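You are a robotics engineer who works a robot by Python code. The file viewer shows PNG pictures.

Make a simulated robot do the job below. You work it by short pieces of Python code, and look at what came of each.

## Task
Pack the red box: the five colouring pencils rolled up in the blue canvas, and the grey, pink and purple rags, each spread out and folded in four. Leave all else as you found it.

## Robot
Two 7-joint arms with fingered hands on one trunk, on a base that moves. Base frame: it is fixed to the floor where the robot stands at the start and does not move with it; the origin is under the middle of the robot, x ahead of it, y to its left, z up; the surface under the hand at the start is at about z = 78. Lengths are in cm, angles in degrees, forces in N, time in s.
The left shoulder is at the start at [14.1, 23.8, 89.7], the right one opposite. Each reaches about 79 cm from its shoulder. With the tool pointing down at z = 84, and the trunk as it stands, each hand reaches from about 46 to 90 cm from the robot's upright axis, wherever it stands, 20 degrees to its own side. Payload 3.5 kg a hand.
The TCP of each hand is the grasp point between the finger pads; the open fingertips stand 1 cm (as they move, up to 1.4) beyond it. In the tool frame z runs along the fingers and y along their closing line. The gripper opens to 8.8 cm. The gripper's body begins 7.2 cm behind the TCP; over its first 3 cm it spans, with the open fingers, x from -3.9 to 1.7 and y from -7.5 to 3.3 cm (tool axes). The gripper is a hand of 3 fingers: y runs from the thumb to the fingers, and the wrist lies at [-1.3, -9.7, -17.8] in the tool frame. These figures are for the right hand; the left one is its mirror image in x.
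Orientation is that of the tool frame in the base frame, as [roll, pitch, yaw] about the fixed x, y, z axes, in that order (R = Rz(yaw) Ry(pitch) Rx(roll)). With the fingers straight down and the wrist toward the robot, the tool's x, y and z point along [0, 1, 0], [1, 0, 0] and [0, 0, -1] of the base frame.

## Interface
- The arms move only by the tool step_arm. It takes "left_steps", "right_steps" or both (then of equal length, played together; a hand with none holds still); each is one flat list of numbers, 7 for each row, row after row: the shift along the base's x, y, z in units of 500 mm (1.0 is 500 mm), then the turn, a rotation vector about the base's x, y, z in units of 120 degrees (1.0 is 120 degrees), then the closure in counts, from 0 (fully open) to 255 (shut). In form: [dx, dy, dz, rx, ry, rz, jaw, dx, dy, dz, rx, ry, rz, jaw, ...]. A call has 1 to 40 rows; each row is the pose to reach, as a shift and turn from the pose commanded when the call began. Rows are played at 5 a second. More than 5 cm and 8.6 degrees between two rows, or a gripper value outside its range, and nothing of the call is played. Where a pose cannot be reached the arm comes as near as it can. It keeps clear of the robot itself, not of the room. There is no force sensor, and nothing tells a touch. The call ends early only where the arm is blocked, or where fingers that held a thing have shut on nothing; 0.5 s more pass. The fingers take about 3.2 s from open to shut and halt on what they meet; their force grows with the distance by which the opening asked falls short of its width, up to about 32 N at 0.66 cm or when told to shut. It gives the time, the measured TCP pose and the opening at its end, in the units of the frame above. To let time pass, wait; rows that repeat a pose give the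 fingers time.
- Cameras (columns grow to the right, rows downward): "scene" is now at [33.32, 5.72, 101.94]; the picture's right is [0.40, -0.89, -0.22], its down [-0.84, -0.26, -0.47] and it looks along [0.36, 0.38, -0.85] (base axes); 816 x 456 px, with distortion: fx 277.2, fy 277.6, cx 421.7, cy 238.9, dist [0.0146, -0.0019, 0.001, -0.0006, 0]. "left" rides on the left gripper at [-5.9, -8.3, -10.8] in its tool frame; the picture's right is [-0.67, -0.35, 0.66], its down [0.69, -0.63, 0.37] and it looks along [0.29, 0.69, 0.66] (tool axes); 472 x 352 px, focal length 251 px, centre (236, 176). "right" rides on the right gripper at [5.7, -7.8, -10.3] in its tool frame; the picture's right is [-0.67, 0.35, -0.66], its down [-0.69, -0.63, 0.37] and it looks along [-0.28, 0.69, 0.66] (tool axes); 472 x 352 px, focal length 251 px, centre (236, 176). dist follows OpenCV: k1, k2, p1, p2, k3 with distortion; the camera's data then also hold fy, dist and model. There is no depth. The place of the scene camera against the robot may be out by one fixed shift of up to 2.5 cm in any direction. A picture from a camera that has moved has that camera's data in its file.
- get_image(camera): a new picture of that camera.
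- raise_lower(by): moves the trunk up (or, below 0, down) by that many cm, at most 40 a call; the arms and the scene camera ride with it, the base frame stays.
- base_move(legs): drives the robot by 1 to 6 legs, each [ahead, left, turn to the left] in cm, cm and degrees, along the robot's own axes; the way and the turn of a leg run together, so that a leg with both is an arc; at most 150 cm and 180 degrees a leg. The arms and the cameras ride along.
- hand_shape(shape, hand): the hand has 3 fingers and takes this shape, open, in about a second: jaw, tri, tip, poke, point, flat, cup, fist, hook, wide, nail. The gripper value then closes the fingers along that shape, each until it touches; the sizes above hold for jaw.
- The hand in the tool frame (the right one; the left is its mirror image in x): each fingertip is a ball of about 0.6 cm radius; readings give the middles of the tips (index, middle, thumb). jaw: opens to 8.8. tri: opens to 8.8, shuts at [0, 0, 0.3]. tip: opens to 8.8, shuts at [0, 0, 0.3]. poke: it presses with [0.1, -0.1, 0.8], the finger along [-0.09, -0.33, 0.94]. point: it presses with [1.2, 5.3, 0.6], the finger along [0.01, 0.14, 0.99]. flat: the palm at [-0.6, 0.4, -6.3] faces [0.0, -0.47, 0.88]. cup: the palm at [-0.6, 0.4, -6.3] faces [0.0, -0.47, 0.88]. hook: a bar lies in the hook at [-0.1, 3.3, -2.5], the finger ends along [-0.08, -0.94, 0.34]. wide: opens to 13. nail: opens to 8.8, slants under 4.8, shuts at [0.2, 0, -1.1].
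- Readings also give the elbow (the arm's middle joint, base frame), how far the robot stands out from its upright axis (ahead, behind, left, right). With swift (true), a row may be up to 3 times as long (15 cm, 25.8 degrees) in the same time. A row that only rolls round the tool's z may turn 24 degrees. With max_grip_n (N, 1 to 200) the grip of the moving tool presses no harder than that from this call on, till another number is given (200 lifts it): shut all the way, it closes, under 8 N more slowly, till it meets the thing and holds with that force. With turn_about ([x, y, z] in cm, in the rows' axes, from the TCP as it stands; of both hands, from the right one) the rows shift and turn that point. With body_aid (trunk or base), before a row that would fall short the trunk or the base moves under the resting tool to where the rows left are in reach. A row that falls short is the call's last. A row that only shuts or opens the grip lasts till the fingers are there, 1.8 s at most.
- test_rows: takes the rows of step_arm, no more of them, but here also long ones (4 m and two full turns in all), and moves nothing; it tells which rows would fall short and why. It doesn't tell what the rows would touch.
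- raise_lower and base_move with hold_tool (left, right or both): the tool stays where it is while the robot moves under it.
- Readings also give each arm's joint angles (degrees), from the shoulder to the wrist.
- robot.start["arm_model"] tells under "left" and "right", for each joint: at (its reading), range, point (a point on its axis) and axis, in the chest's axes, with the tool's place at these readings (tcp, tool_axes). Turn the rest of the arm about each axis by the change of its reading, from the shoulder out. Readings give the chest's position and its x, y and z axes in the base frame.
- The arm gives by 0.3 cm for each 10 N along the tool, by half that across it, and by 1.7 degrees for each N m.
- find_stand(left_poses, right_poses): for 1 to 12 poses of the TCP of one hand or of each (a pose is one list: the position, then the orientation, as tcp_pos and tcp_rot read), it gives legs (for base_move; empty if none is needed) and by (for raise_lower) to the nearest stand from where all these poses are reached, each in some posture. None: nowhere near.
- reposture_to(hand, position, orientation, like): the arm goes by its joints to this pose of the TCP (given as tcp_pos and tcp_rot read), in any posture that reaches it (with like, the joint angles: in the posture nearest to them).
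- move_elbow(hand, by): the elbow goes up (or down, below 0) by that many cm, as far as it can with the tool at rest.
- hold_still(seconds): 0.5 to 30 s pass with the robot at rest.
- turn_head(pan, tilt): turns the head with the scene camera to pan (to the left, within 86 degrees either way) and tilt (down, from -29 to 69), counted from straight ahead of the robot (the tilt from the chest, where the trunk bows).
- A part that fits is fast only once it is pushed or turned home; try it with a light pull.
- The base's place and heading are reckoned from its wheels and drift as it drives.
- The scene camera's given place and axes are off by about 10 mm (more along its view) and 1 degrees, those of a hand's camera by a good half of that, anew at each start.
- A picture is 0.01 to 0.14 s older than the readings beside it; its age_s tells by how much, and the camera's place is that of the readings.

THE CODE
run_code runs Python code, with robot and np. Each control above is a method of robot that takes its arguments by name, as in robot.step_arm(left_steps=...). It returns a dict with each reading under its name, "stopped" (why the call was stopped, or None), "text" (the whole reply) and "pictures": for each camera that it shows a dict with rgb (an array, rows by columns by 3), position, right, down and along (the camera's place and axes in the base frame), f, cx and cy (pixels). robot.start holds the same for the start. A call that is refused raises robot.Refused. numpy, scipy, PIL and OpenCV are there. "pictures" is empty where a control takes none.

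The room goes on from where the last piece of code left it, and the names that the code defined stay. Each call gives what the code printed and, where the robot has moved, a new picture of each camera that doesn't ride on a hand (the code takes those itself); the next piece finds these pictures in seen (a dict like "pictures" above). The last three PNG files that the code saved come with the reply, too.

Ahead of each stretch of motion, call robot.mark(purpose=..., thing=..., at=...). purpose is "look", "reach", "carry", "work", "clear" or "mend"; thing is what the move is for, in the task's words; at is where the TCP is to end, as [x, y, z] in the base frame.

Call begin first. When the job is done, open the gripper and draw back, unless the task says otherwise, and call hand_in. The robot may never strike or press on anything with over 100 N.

Request:
begin()

```text
The code runs in /workdir/runs/start0.
time: 0.0
left_tcp_pos: [39.45, 39.84, 96.94]
left_tcp_rot: [-179.9, 0.0, 89.8]
left_grip_width: 8.78
left_shape: jaw
left_fingertips: [[-0.43, 4.85, 0.23], [0.89, 4.99, 0.35], [0.01, -5.03, 0.08]]
left_joint angles: [-51.2, 86.3, 126.9, 120.6, 147.0, -112.3, 66.0]
left_elbow: [9.6, 52.7, 97.6]
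right_tcp_pos: [48.08, -2.81, 101.65]
right_tcp_rot: [-180.0, 0.0, 90.0]
right_grip_width: 8.78
right_shape: jaw
right_fingertips: [[0.52, 4.89, 0.15], [-0.89, 5.01, 0.34], [-0.06, -4.96, 0.15]]
right_joint angles: [153.3, 53.8, -63.1, 106.6, -135.9, 138.1, -145.6]
right_elbow: [40.0, -31.1, 109.8]
trunk travel left (down, up): [-1.4, 44.1]
robot x, y, heading: [-0.24, 0.16, -0.1]
stands out: [54.0, 25.0, 60.0, 37.0]
chest position: [12.06, 0.12, 90.12]
chest axes: [[0.8724, -0.0006, -0.4888], [0.0, 1.0, -0.0013], [0.4888, 0.0012, 0.8724]]
head pan, tilt: [27.4, 34.5]
at 0 s; pictures: scene
```

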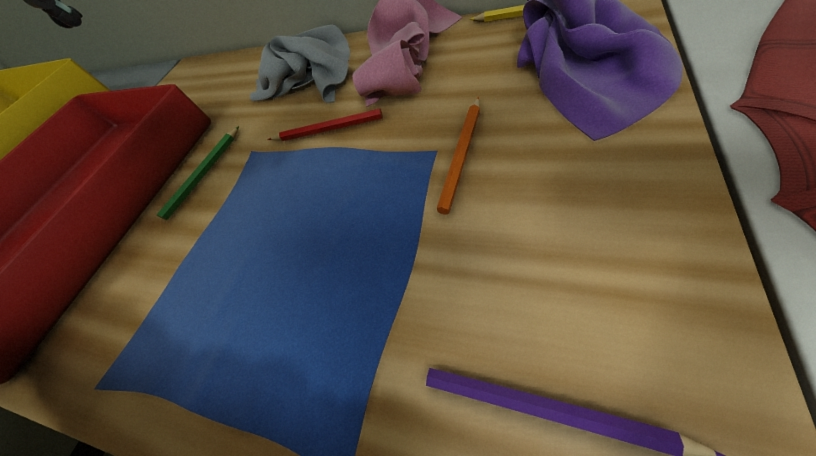

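```python
from PIL import Image
import json
print(robot.start.keys())
for k,v in robot.start.items():
    if k not in('pictures','text'): print(k, v)
print({k:(v if k!='rgb' else v.shape) for k,v in robot.start['pictures']['scene'].items()})
def grab(c,name=None,scale=2):
    r=robot.get_image(camera=c); p=r['pictures'][c]
    im=Image.fromarray(p['rgb']); im=im.resize((int(im.width*scale),int(im.height*scale)),Image.LANCZOS); im.save((name or c)+'.png')
    return p
ps=grab('scene'); pl=grab('left'); pr=grab('right')
print({k:(v if k!='rgb' else v.shape) for k,v in pl.items()})
```

```text
dict_keys(['stopped', 'text', 'time', 'left_tcp_pos', 'left_tcp_rot', 'left_grip_width', 'left_shape', 'left_fingertips', 'left_joint angles', 'left_elbow', 'right_tcp_pos', 'right_tcp_rot', 'right_grip_width', 'right_shape', 'right_fingertips', 'right_joint angles', 'right_elbow', 'trunk travel left (down, up)', 'robot x, y, heading', 'stands out', 'chest position', 'chest axes', 'head pan, tilt', 'pictures', 'arm_model'])
stopped None
time 0.0
left_tcp_pos [39.45, 39.84, 96.94]
left_tcp_rot [-179.9, 0.0, 89.8]
left_grip_width 8.78
left_shape jaw
left_fingertips [[-0.43, 4.85, 0.23], [0.89, 4.99, 0.35], [0.01, -5.03, 0.08]]
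left_joint angles [-51.2, 86.3, 126.9, 120.6, 147.0, -112.3, 66.0]
left_elbow [9.6, 52.7, 97.6]
right_tcp_pos [48.08, -2.81, 101.65]
right_tcp_rot [-180.0, 0.0, 90.0]
right_grip_width 8.78
right_shape jaw
right_fingertips [[0.52, 4.89, 0.15], [-0.89, 5.01, 0.34], [-0.06, -4.96, 0.15]]
right_joint angles [153.3, 53.8, -63.1, 106.6, -135.9, 138.1, -145.6]
right_elbow [40.0, -31.1, 109.8]
trunk travel left (down, up) [-1.4, 44.1]
robot x, y, heading [-0.24, 0.16, -0.1]
stands out [54.0, 25.0, 60.0, 37.0]
chest position [12.06, 0.12, 90.12]
chest axes [[0.8724, -0.0006, -0.4888], [0.0, 1.0, -0.0013], [0.4888, 0.0012, 0.8724]]
head pan, tilt [27.4, 34.5]
arm_model {'left': {'at': [-51.21, 86.34, 126.9, 120.6, 146.99, -112.35, 66.03], 'range': [[-66.0, 170.0], [-23.0, 147.0], [-147.0, 147.0], [2.0, 144.0], [-164.0, 164.0], [-164.0, 164.0], [-172.0, 172.0]], 'point': [[3.55, 17.18, -0.01], [1.99, 23.7, 0.7], [-0.52, 32.36, 1.27], [-5.81, 52.55, 5.43], [-3.31, 50.41, 14.44], [2.82, 40.83, 30.2], [7.86, 40.83, 28.01]], 'axis': [[0.0019, -0.955, -0.2966], [0.6297, 0.2316, -0.7415], [0.2783, -0.9584, -0.063], [0.939, 0.2853, -0.1919], [-0.3155, 0.4929, -0.8109], [-0.7751, -0.3484, -0.5271], [-0.9167, -0.0004, 0.3995]], 'slides': [False, False, False, False, False, False, False], 'tcp': [20.0, 39.58, 19.48], 'tool_axes': [[0.0015, 1.0, 0.0042], [0.8708, -0.0033, 0.4917], [0.4917, 0.003, -0.8708]]}, 'right': {'at': [153.26, 53.76, -63.06, 106.63, -135.95, 138.09, -145.62], 'range': [[-66.0, 170.0], [-23.0, 147.0], [-147.0, 147.0], [2.0, 144.0], [-164.0, 164.0], [-164.0, 164.0], [-172.0, 172.0]], 'point': [[3.57, -17.42, -0.05], [4.46, -23.05, 3.55], [7.69, -26.28, 11.34], [14.74, -31.28, 30.78], [13.18, -22.85, 35.1], [8.06, -4.4, 38.43], [13.1, -4.39, 36.24]], 'axis': [[-0.0007, -0.9557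, 0.2944], [0.8951, -0.1319, -0.426], [0.3577, -0.3581, 0.8625], [-0.9186, -0.3012, 0.2559], [-0.2635, 0.9493, 0.1715], [0.2625, 0.7166, -0.6463], [0.917, 0.0023, -0.3989]], 'slides': [False, False, False, False, False, False, False], 'tcp': [25.24, -3.08, 27.73], 'tool_axes': [[-0.0015, 1.0, 0.0023], [0.8704, 0.0002, 0.4923], [0.4923, 0.0028, -0.8704]]}}
{'position': array([ 33.32,   5.72, 101.94]), 'right': array([ 0.4013, -0.8882, -0.2237]), 'down': array([-0.8416, -0.2613, -0.4726]), 'along': array([ 0.3614,  0.3779, -0.8524]), 'f': 277.2, 'cx': 421.7, 'cy': 238.9, 'fy': 277.6, 'dist': array([ 0.0146, -0.0019,  0.001 , -0.0006,  0.    ]), 'model': 'radial', 'age_s': 0.087, 'rgb': (456, 816, 3)}
{'position': array([ 31.09,  33.98, 107.67]), 'right': array([-0.351 , -0.6689, -0.6552]), 'down': array([-0.6288,  0.6869, -0.3645]), 'along': array([ 0.6939,  0.2841, -0.6618]), 'f': 250.6, 'cx': 236.0, 'cy': 176.0, 'age_s': 0.091, 'rgb': (352, 472, 3)}
at 0 s; pictures: scene.png, left.png, right.png
```

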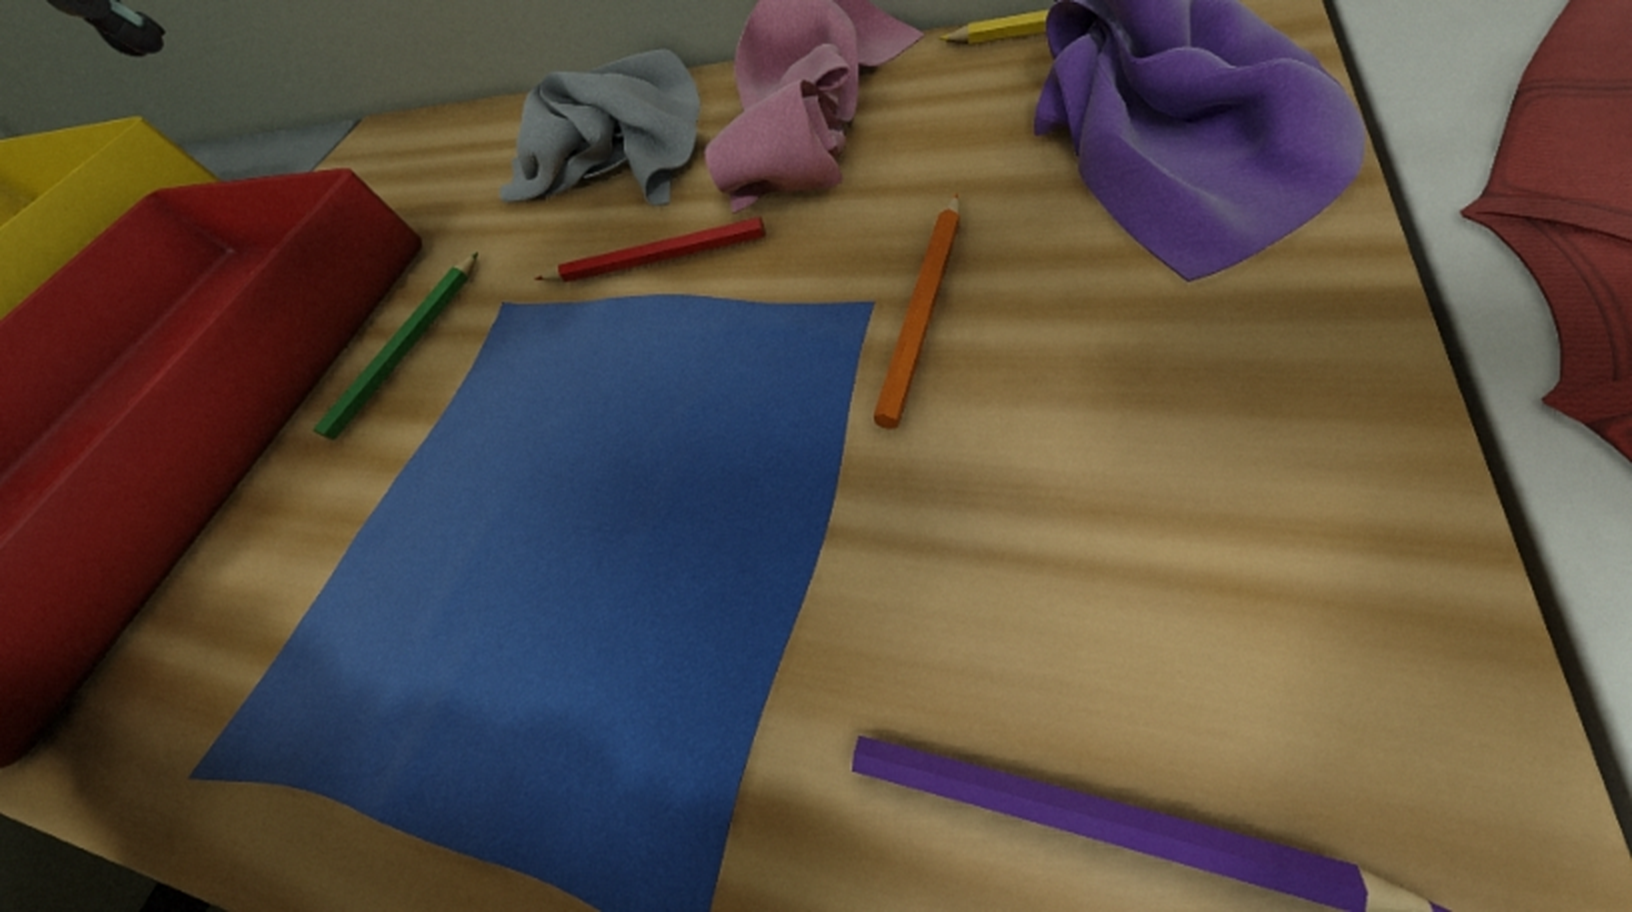

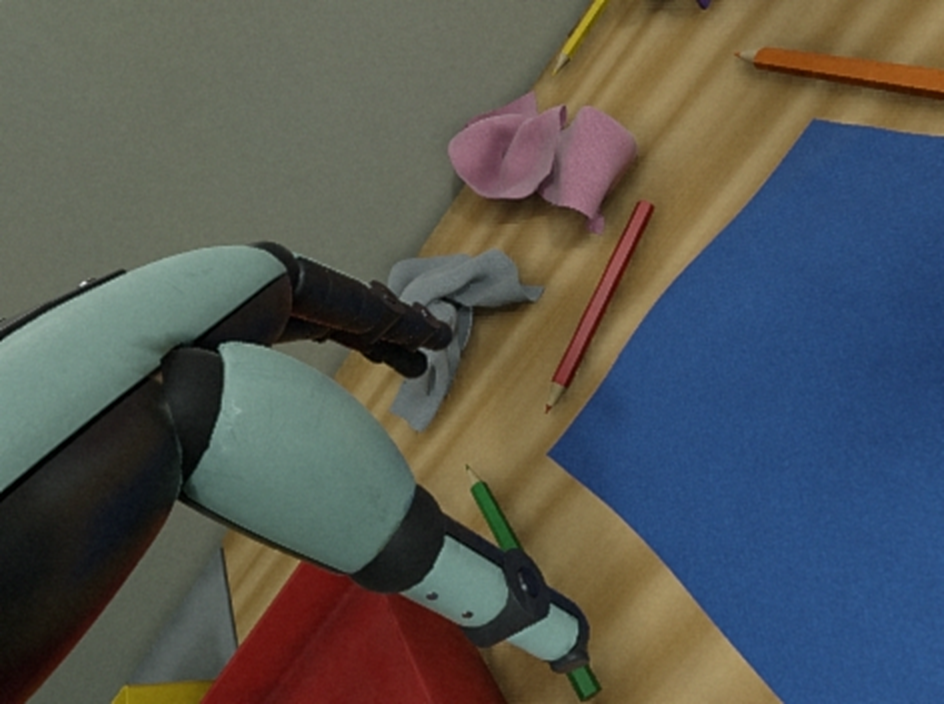

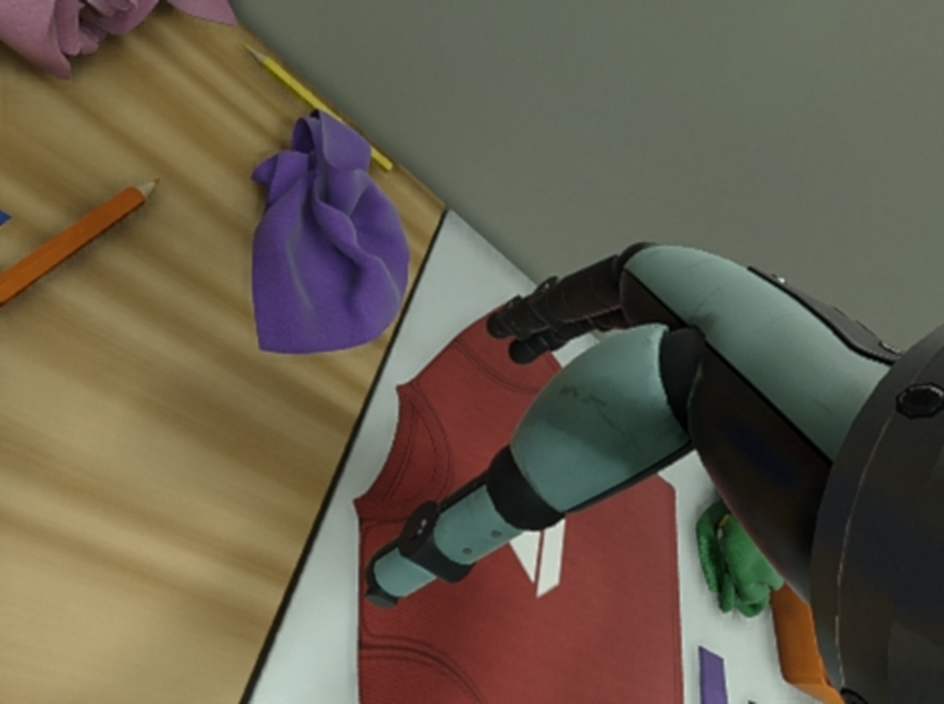

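```python
import cv2
from PIL import ImageDraw
def proj(p,P):
    P=np.asarray(P,float); d=P-p['position']
    x=d@p['right']; y=d@p['down']; z=d@p['along']
    zz=np.where(z>1e-3,z,1e-3)
    x=x/zz; y=y/zz
    if 'dist' in p and p['dist'] is not None:
        k1,k2,p1,p2,k3=p['dist']; r2=x*x+y*y; r2=np.minimum(r2,9)
        rad=1+k1*r2+k2*r2**2+k3*r2**3
        x,y=x*rad+2*p1*x*y+p2*(r2+2*x*x), y*rad+p1*(r2+2*y*y)+2*p2*x*y
    u=p['f']*x+p['cx']; v=p.get('fy',p['f'])*y+p['cy']
    u=np.where(z>1e-3,u,-1e4)
    return np.stack([u,v],-1)
def ray(p,u,v):
    x=(u-p['cx'])/p['f']; y=(v-p['cy'])/p.get('fy',p['f'])
    if 'dist' in p and p['dist'] is not None:
        K=np.array([[p['f'],0,p['cx']],[0,p.get('fy',p['f']),p['cy']],[0,0,1]])
        x,y=cv2.undistortPointsIter(np.array([[[u,v]]],float),K,np.array(p['dist']),None,None,(3,50,1e-9))[0,0]
    d=x*p['right']+y*p['down']+p['along']; return d/np.linalg.norm(d)
def onz(p,u,v,z):
    d=ray(p,u,v); return p['position']+d*(z-p['position'][2])/d[2]
def tri(obs):
    A=np.zeros((3,3));b=np.zeros(3)
    for p,u,v in obs:
        d=ray(p,u,v);M=np.eye(3)-np.outer(d,d);A+=M;b+=M@p['position']
    X=np.linalg.solve(A,b)
    return X,[float(np.linalg.norm(np.cross(X-p['position'],ray(p,u,v)))) for p,u,v in obs]
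def ortho(p,z=78,xr=(15,85),yr=(-30,70),s=12,name='ortho.png',grid=5,marks=None):
    H=int((xr[1]-xr[0])*s);W=int((yr[1]-yr[0])*s)
    X=xr[1]-(np.arange(H)+.5)/s;Y=yr[1]-(np.arange(W)+.5)/s
    P=np.stack(np.broadcast_arrays(X[:,None],Y[None,:],z),-1)
    uv=proj(p,P).astype(np.float32)
    im=cv2.remap(p['rgb'],uv[...,0]-0.0,uv[...,1]-0.0,cv2.INTER_CUBIC)
    if name is None: return im
    I=Image.fromarray(im);D=ImageDraw.Draw(I,'RGBA')
    if grid:
        for x in range(int(np.ceil(xr[0]/grid)*grid),int(xr[1])+1,grid):
            r=(xr[1]-x)*s;D.line([(0,r),(W,r)],fill=(255,255,255,60));D.text((2,r-11),str(x),fill=(255,255,0,255))
        for y in range(int(np.ceil(yr[0]/grid)*grid),int(yr[1])+1,grid):
            c=(yr[1]-y)*s;D.line([(c,0),(c,H)],fill=(255,255,255,60));D.text((c+2,2),str(y),fill=(255,255,0,255))
    for m in (marks or []):
        c=(yr[1]-m[1])*s;r=(xr[1]-m[0])*s;D.ellipse([c-3,r-3,c+3,r+3],outline=(0,255,255,255))
    I.save(name);return im
ortho(ps,name='o1.png');ortho(pl,name='o2.png');ortho(pr,name='o3.png',yr=(-70,30))
for nm,o in dict(cFL=[(ps,251.5,151.5),(pl,274.5,227)],cFR=[(ps,437,151.5),(pl,406.5,60),(pr,5,108.5)],otip=[(ps,478.5,97.5),(pl,367.5,27.5),(pr,80,89.5)],rtip=[(ps,267.5,139),(pl,273.5,207)],gtip=[(ps,238.5,126.5),(pl,233.5,232.5)],pcorner=[(ps,595,140),(pr,129.5,174.5)],ytip=[(ps,471,19),(pl,276.5,38),(pr,121.5,21)]).items():
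    print(nm,tri(o))
```

```text
cFL (array([48.11096903, 44.6559595 , 79.85542143]), [0.0008761450344058186, 0.0008761450344019023])
cFR (array([55.28731105, 18.542685  , 77.89921461]), [0.9643994826519757, 0.46066112501401063, 1.0150315628671558])
otip (array([64.22676517, 16.48777485, 78.56087983]), [0.8748341059997697, 0.4333788287346823, 0.8619973015223032])
rtip (array([50.44292959, 43.19109633, 80.12782826]), [0.056366754383626275, 0.05636675438360717])
gtip (array([51.72739987, 50.54570804, 80.24758031]), [0.019404754901536012, 0.01940475490155161])
pcorner (array([60.73711237,  3.08093697, 77.05710043]), [0.17246167723618003, 0.1724616772361754])
ytip (array([81.63116449, 23.6602789 , 78.81574614]), [0.8657808429375239, 0.2503425044790778, 0.8172039150669798])
at 0 s; pictures: o1.png, o2.png, o3.png
```

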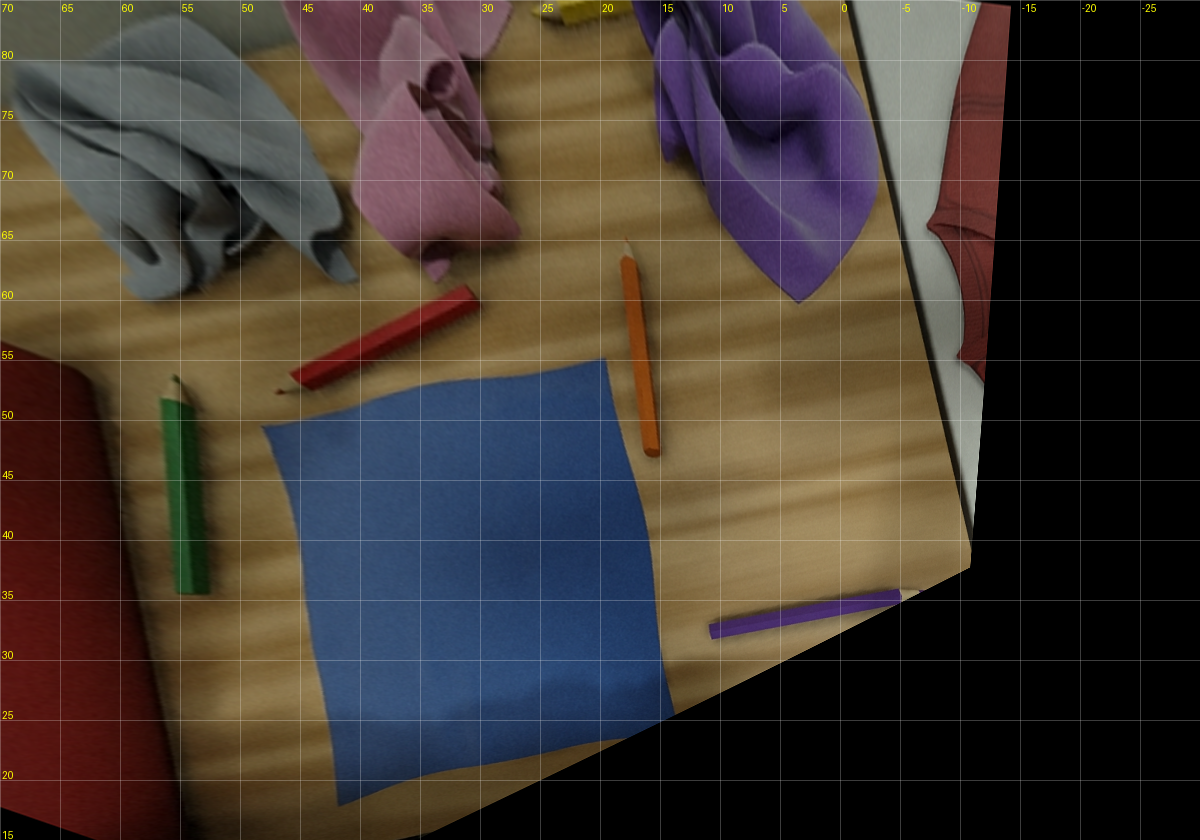

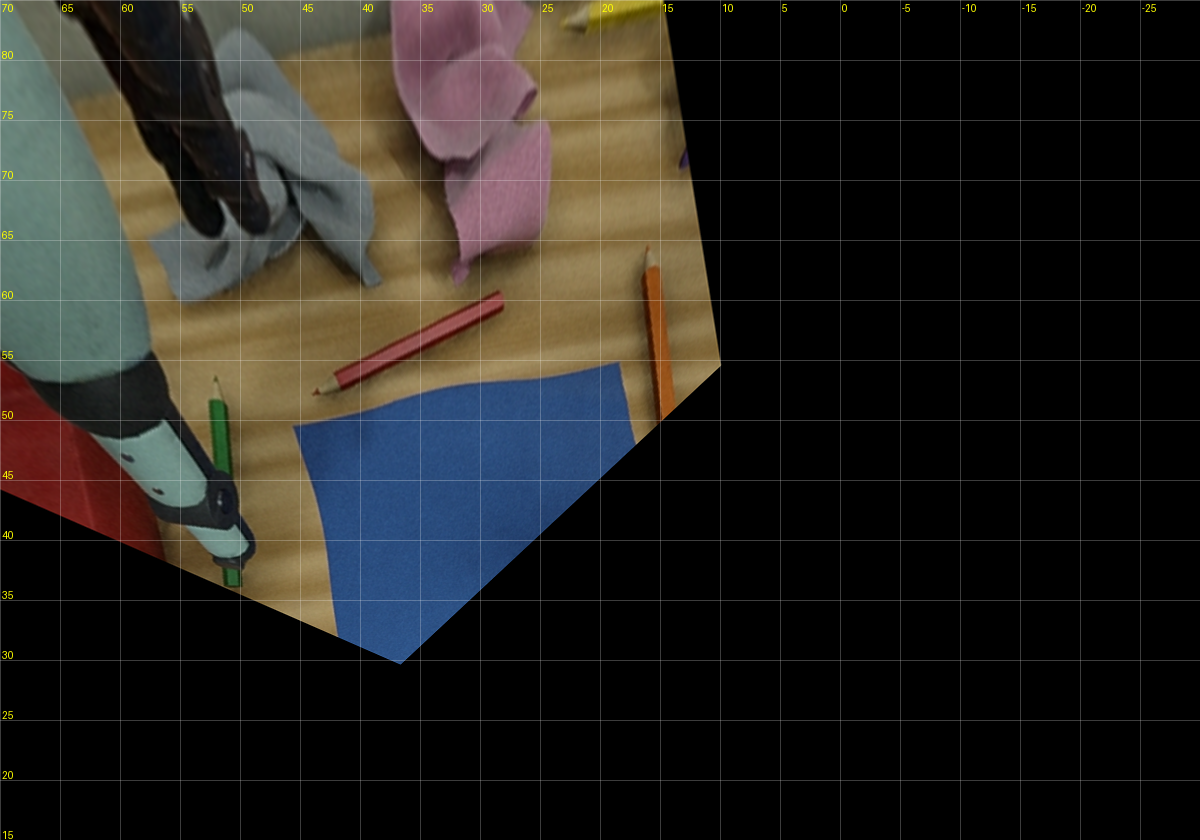

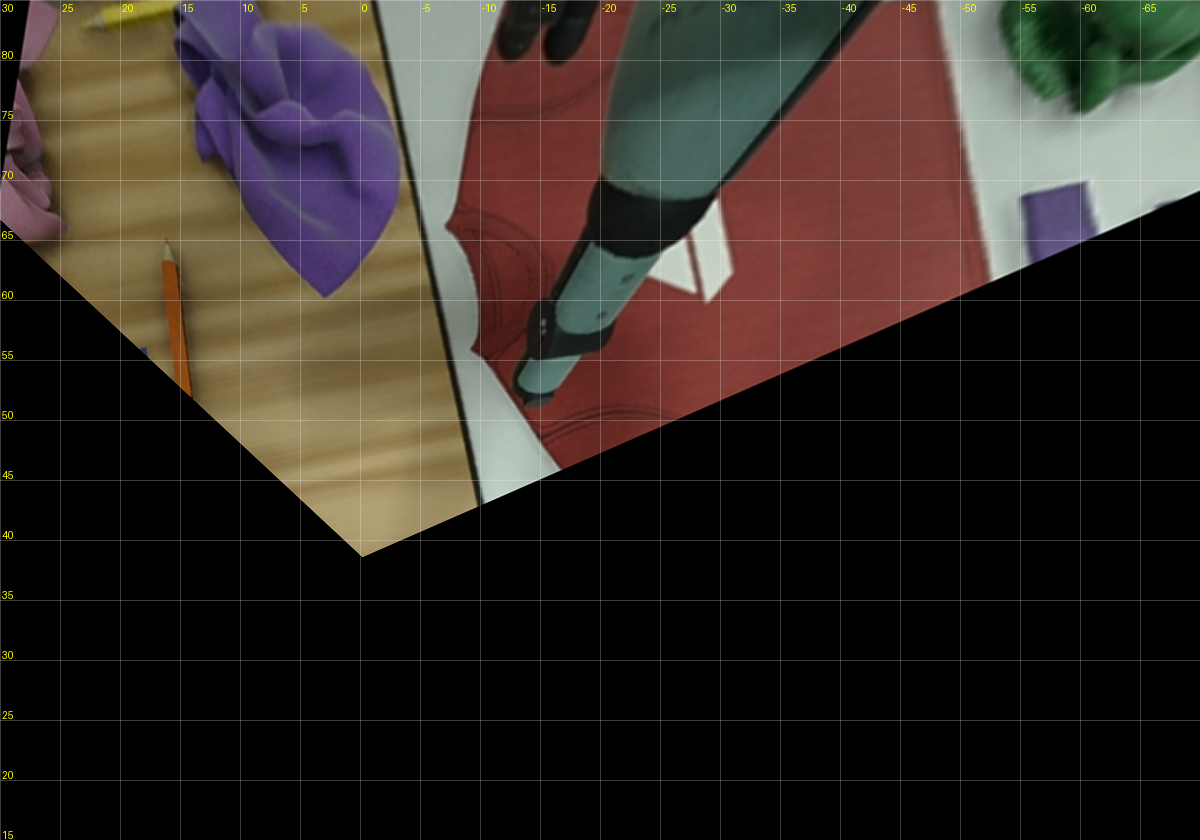

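```python
robot.mark(purpose="look",thing="the table with the red box, pencils and rags",at=[39.5,39.8,119])
r=robot.raise_lower(by=22)
def show(r):
    for k in ['stopped','time','left_tcp_pos','left_tcp_rot','left_grip_width','left_joint angles','left_elbow','right_tcp_pos','right_tcp_rot','right_grip_width','right_joint angles','right_elbow','trunk travel left (down, up)','robot x, y, heading','chest position','chest axes','head pan, tilt','stands out']:
        print(k,r.get(k))
show(r)
ps2=grab('scene'); pl2=grab('left'); pr2=grab('right')
print({k:(v if k!='rgb' else v.shape) for k,v in ps2.items()})
```

```text
stopped None
time 3.3
left_tcp_pos [39.57, 39.85, 118.81]
left_tcp_rot [-179.9, 0.1, 89.7]
left_grip_width 8.78
left_joint angles [-31.8, 103.7, 71.1, 112.8, 127.7, -96.2, 59.1]
left_elbow [6.3, 52.8, 124.8]
right_tcp_pos [48.25, -2.78, 123.47]
right_tcp_rot [-179.8, 0.0, 90.0]
right_grip_width 8.78
right_joint angles [134.9, 50.6, -86.1, 96.7, -115.1, 99.2, -135.2]
right_elbow [28.1, -31.0, 138.2]
trunk travel left (down, up) [-23.4, 22.1]
robot x, y, heading [-0.24, 0.16, -0.1]
chest position [1.22, 0.17, 115.81]
chest axes [[0.9913, -0.0002, -0.1314], [0.0, 1.0, -0.0015], [0.1314, 0.0015, 0.9913]]
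head pan, tilt [27.4, 34.5]
stands out [55.0, 23.0, 60.0, 37.0]
{'position': array([ 16.61,   5.79, 134.65]), 'right': array([ 0.456 , -0.888 , -0.0591]), 'down': array([-0.607 , -0.2618, -0.7503]), 'along': array([ 0.6508,  0.378 , -0.6584]), 'f': 277.2, 'cx': 421.7, 'cy': 238.9, 'fy': 277.6, 'dist': array([ 0.0146, -0.0019,  0.001 , -0.0006,  0.    ]), 'model': 'radial', 'age_s': 0.076, 'rgb': (456, 816, 3)}
at 3 s; pictures: scene, scene.png, left.png, right.png
```

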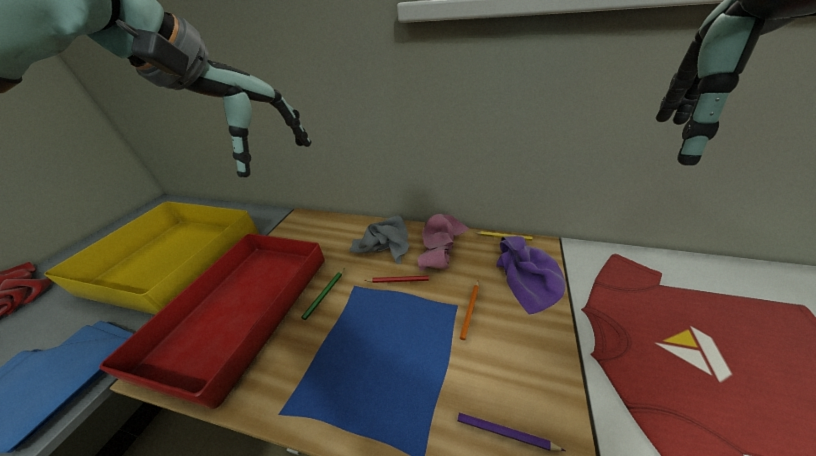

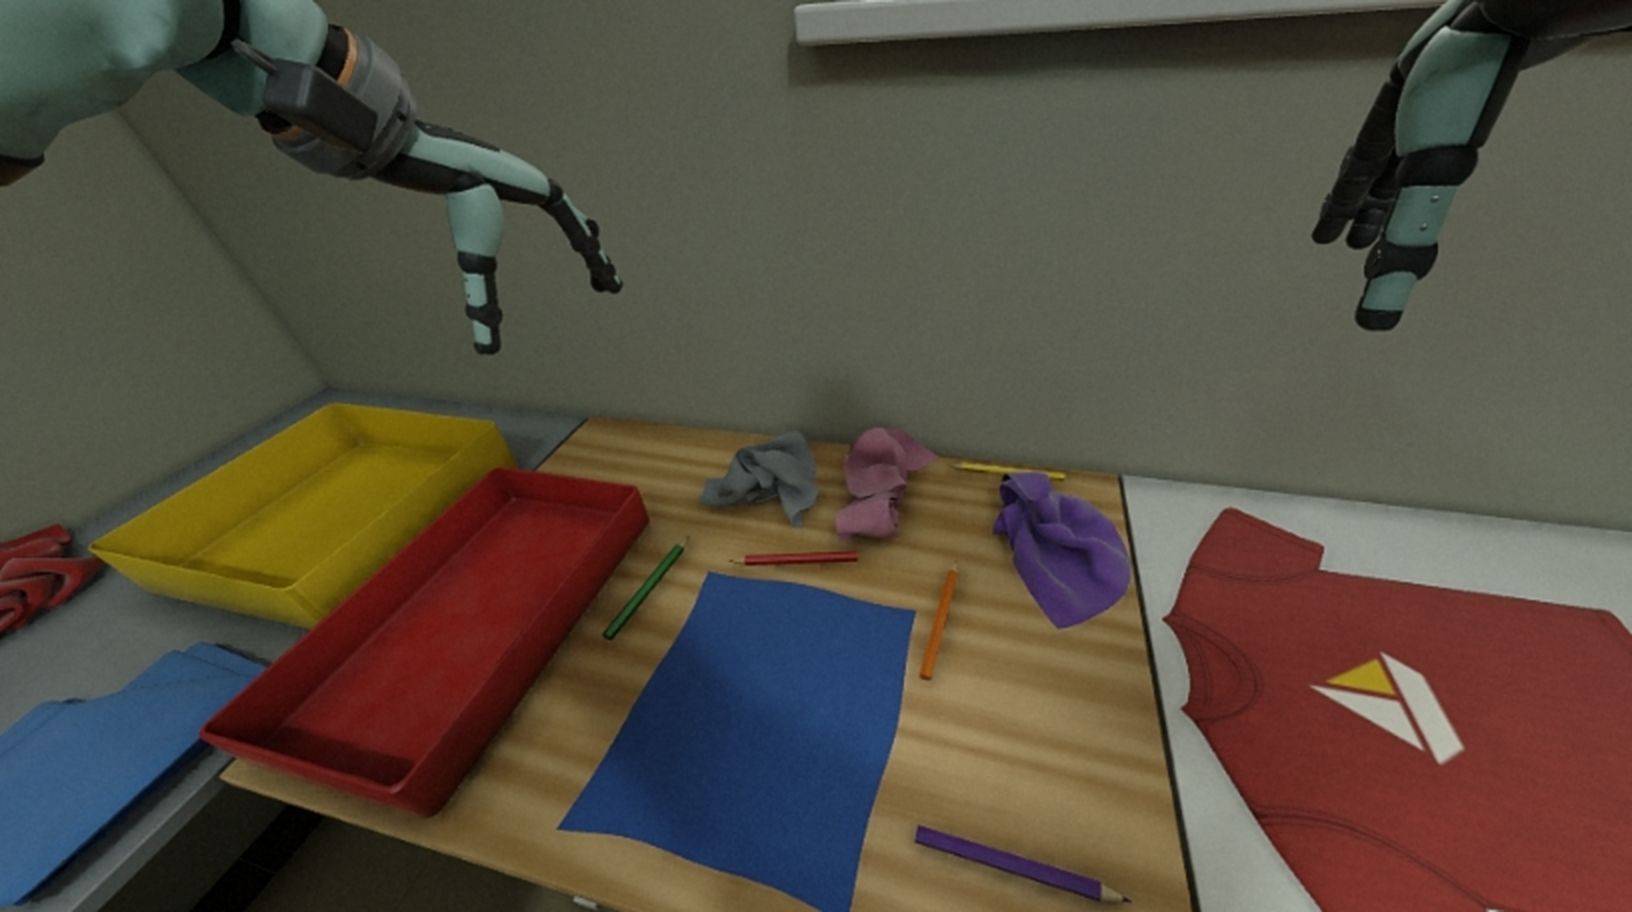

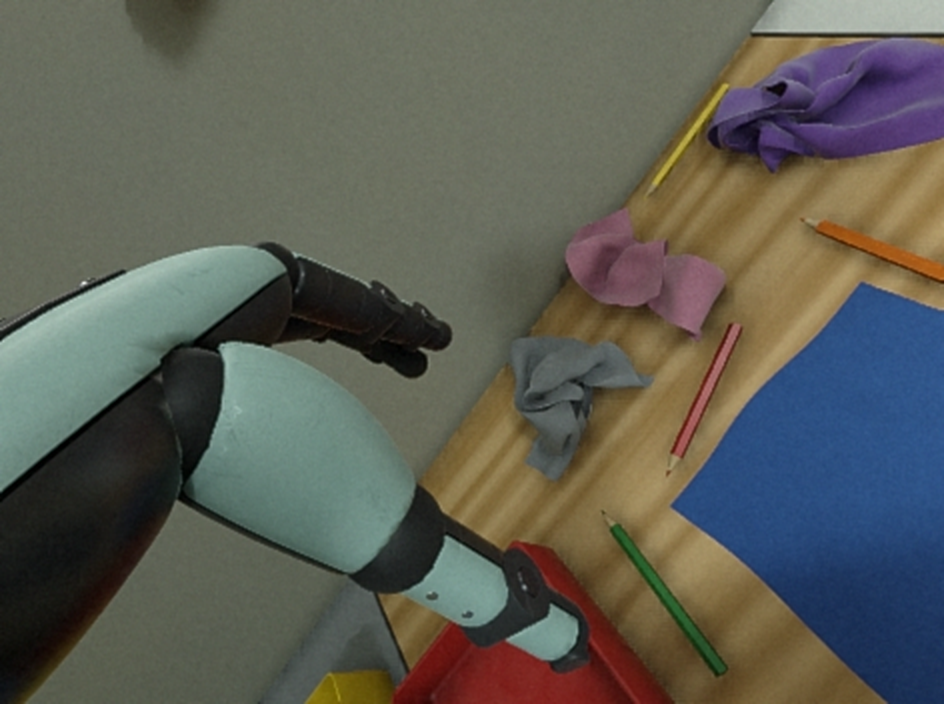

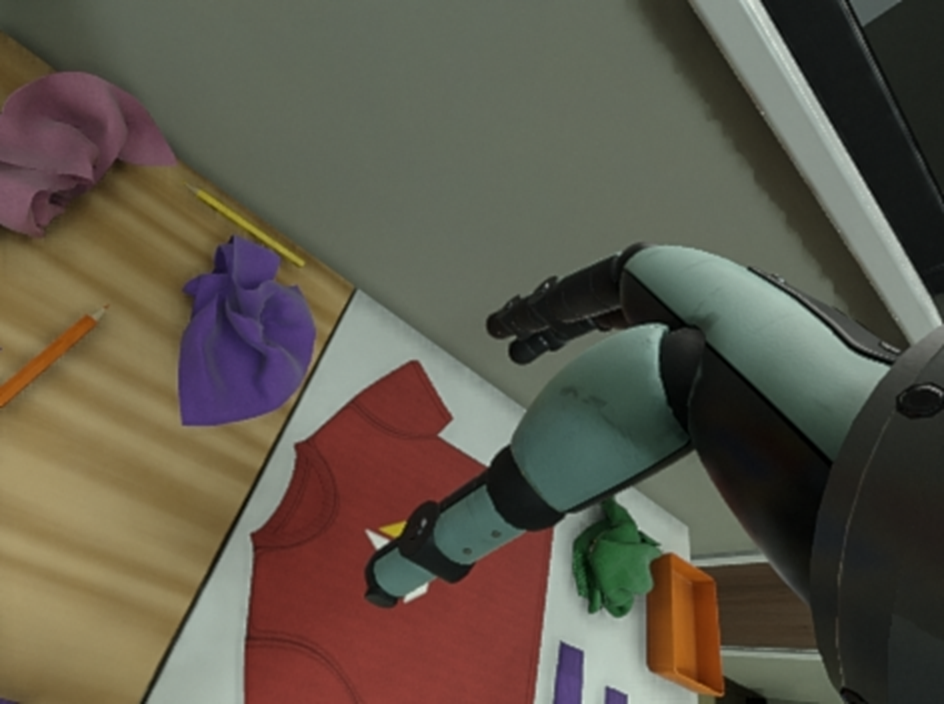

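```python
robot.mark(purpose="look",thing="the blue canvas and the near table edge",at=[39.5,39.8,119])
r=robot.turn_head(pan=27.4,tilt=60)
ps3=grab('scene')
ortho(ps3,xr=(-5,95),yr=(-30,95),s=10,name='o1.png')
ortho(ps2,xr=(-5,95),yr=(-30,95),s=10,name='o2.png')
print({k:(v if k!='rgb' else v.shape) for k,v in ps3.items()})
```

```text
{'position': array([ 12.87,   4.17, 130.4 ]), 'right': array([ 0.4561, -0.888 , -0.059 ]), 'down': array([-0.8277, -0.3989, -0.3947]), 'along': array([ 0.3269,  0.2288, -0.9169]), 'f': 277.2, 'cx': 421.7, 'cy': 238.9, 'fy': 277.6, 'dist': array([ 0.0146, -0.0019,  0.001 , -0.0006,  0.    ]), 'model': 'radial', 'age_s': 0.075, 'rgb': (456, 816, 3)}
at 5 s; pictures: scene, scene.png, o1.png, o2.png
```

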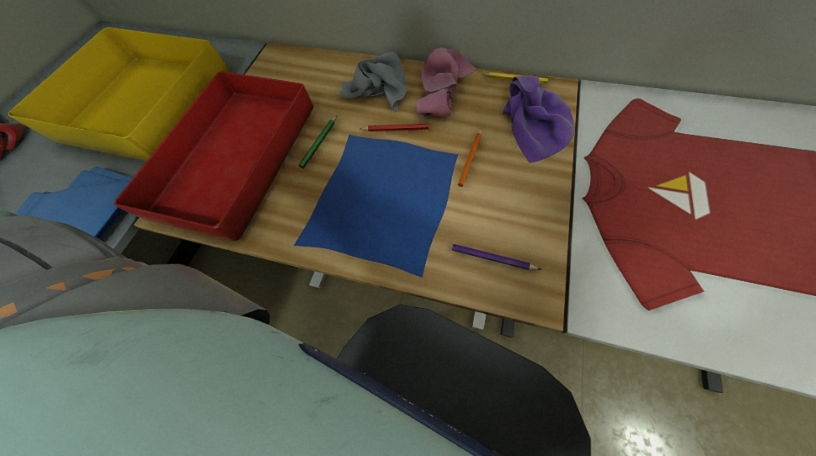

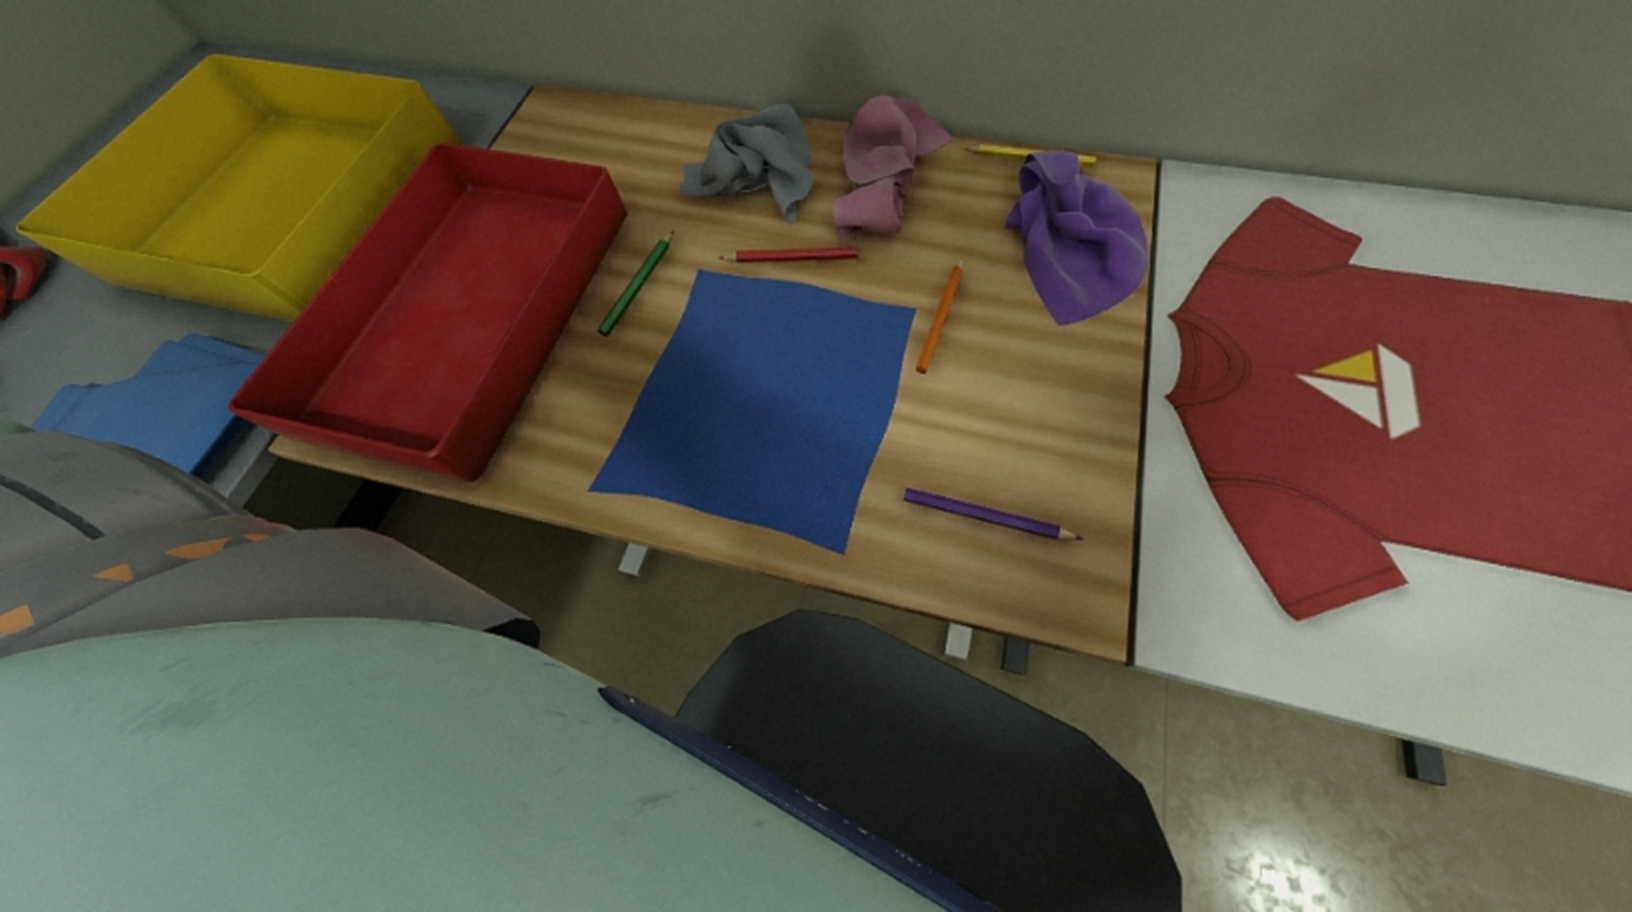

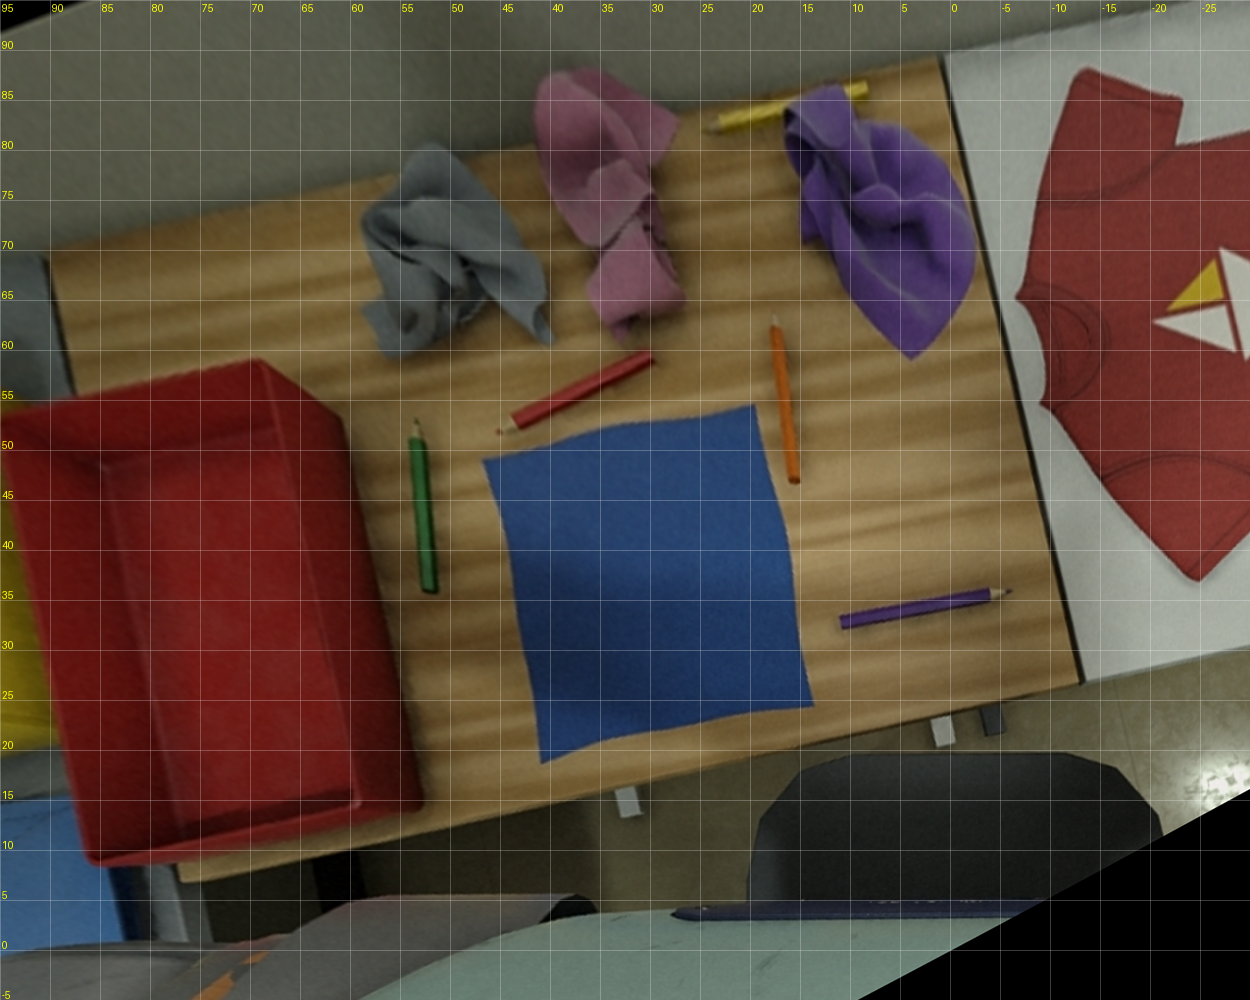

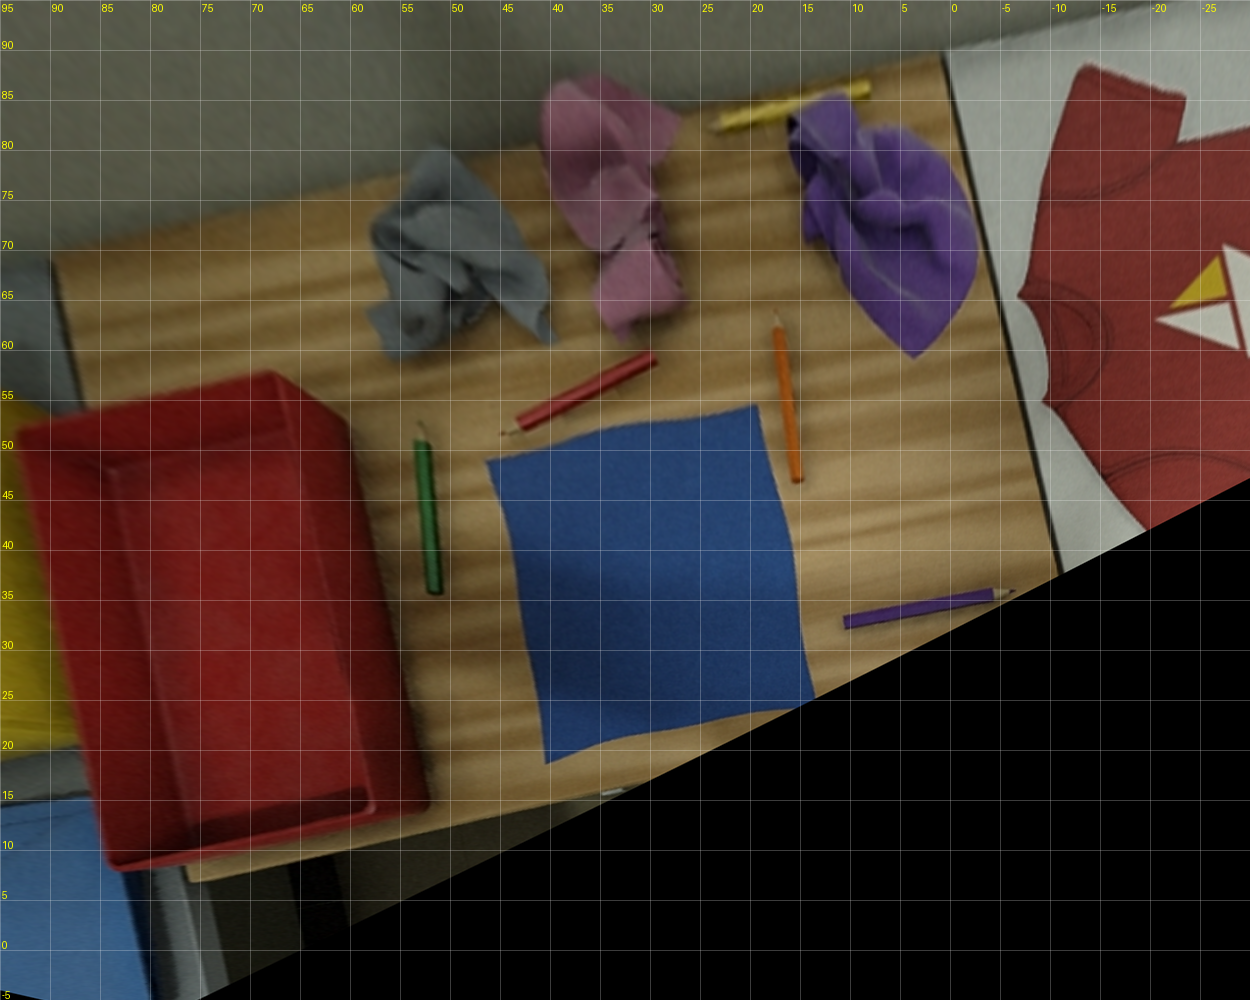

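```python
def crops(items,name='crops.png',h=14,s=9,cols=5):
    # items: (pic,u,v,label); continuous coords (pixel edges at integers)
    n=len(items);rows=(n+cols-1)//cols;w=2*h*s
    I=Image.new('RGB',(cols*(w+4),rows*(w+4)));D=ImageDraw.Draw(I,'RGBA')
    for i,(p,u,v,l) in enumerate(items):
        g=(np.arange(w)+.5)/s-h
        U,V=np.meshgrid(u+g-.5,v+g-.5)
        im=cv2.remap(p['rgb'],U.astype(np.float32),V.astype(np.float32),cv2.INTER_CUBIC)
        im=(255*(im/255.)**0.7).astype(np.uint8)
        x0=(i%cols)*(w+4);y0=(i//cols)*(w+4)
        I.paste(Image.fromarray(im),(x0,y0))
        c=w//2
        for a,b in[(-12,-4),(4,12)]:
            D.line([(x0+c+a,y0+c),(x0+c+b,y0+c)],fill=(0,255,255,255));D.line([(x0+c,y0+c+a),(x0+c,y0+c+b)],fill=(0,255,255,255))
        D.text((x0+2,y0+2),f"{l} {u:.1f},{v:.1f}",fill=(255,255,0,255))
    I.save(name)
PICS=dict(ps=ps,ps2=ps2,ps3=ps3,pl=pl,pl2=pl2,pr=pr,pr2=pr2)
OBS={
'cFL':dict(ps=(251.2,151.3),ps2=(354,286.3),ps3=(349.3,135),pl=(274.2,227),pl2=(335.7,253)),
'cFR':dict(ps=(437.3,151.3),ps2=(457.7,305.5),ps3=(458,154.3),pl=(406.5,59.7),pl2=(431,141),pr=(5.5,108.5)),
'cNL':dict(ps=(94.5,388.7),ps2=(279,414),ps3=(294.5,245.3)),
'pcor':dict(ps=(595.5,140.3),ps2=(530,314),ps3=(529.7,162.3),pr=(129.5,174.5),pr2=(91,212)),
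'gtip':dict(ps=(238.7,126.3),ps2=(344.5,267.7),ps3=(336.7,115.3),pl=(233.5,232.3),pl2=(301,255.3)),
'rtip':dict(ps=(267.3,139.3),ps2=(363.7,281.2),ps3=(359,129.2),pl=(273.5,207.2),pl2=(333.5,238)),
'otip':dict(ps=(478.7,97.3),ps2=(477.7,280.5),ps3=(480.5,130),pl=(367.3,27.3),pl2=(399.7,109),pr=(80,89.3),pr2=(54.5,152)),
'col1':dict(ps=(730.3,106.7),ps2=(581.3,309.3),ps3=(584,157.5),pr=(177,250),pr2=(146.7,221.7)),
'col2':dict(ps=(771,200.3),ps2=(590.5,354.3),ps3=(582.5,198.5),pr2=(125.3,267)),
'sail':dict(ps2=(655.5,343),ps3=(648.3,187.3),pr2=(182.5,265)),
}
it=[(PICS[k],*uv,f"{n}/{k}") for n,o in OBS.items() for k,uv in o.items()]
crops(it[:25],'c1.png');crops(it[25:],'c2.png')
```

```text
at 5 s; pictures: c1.png, c2.png
```

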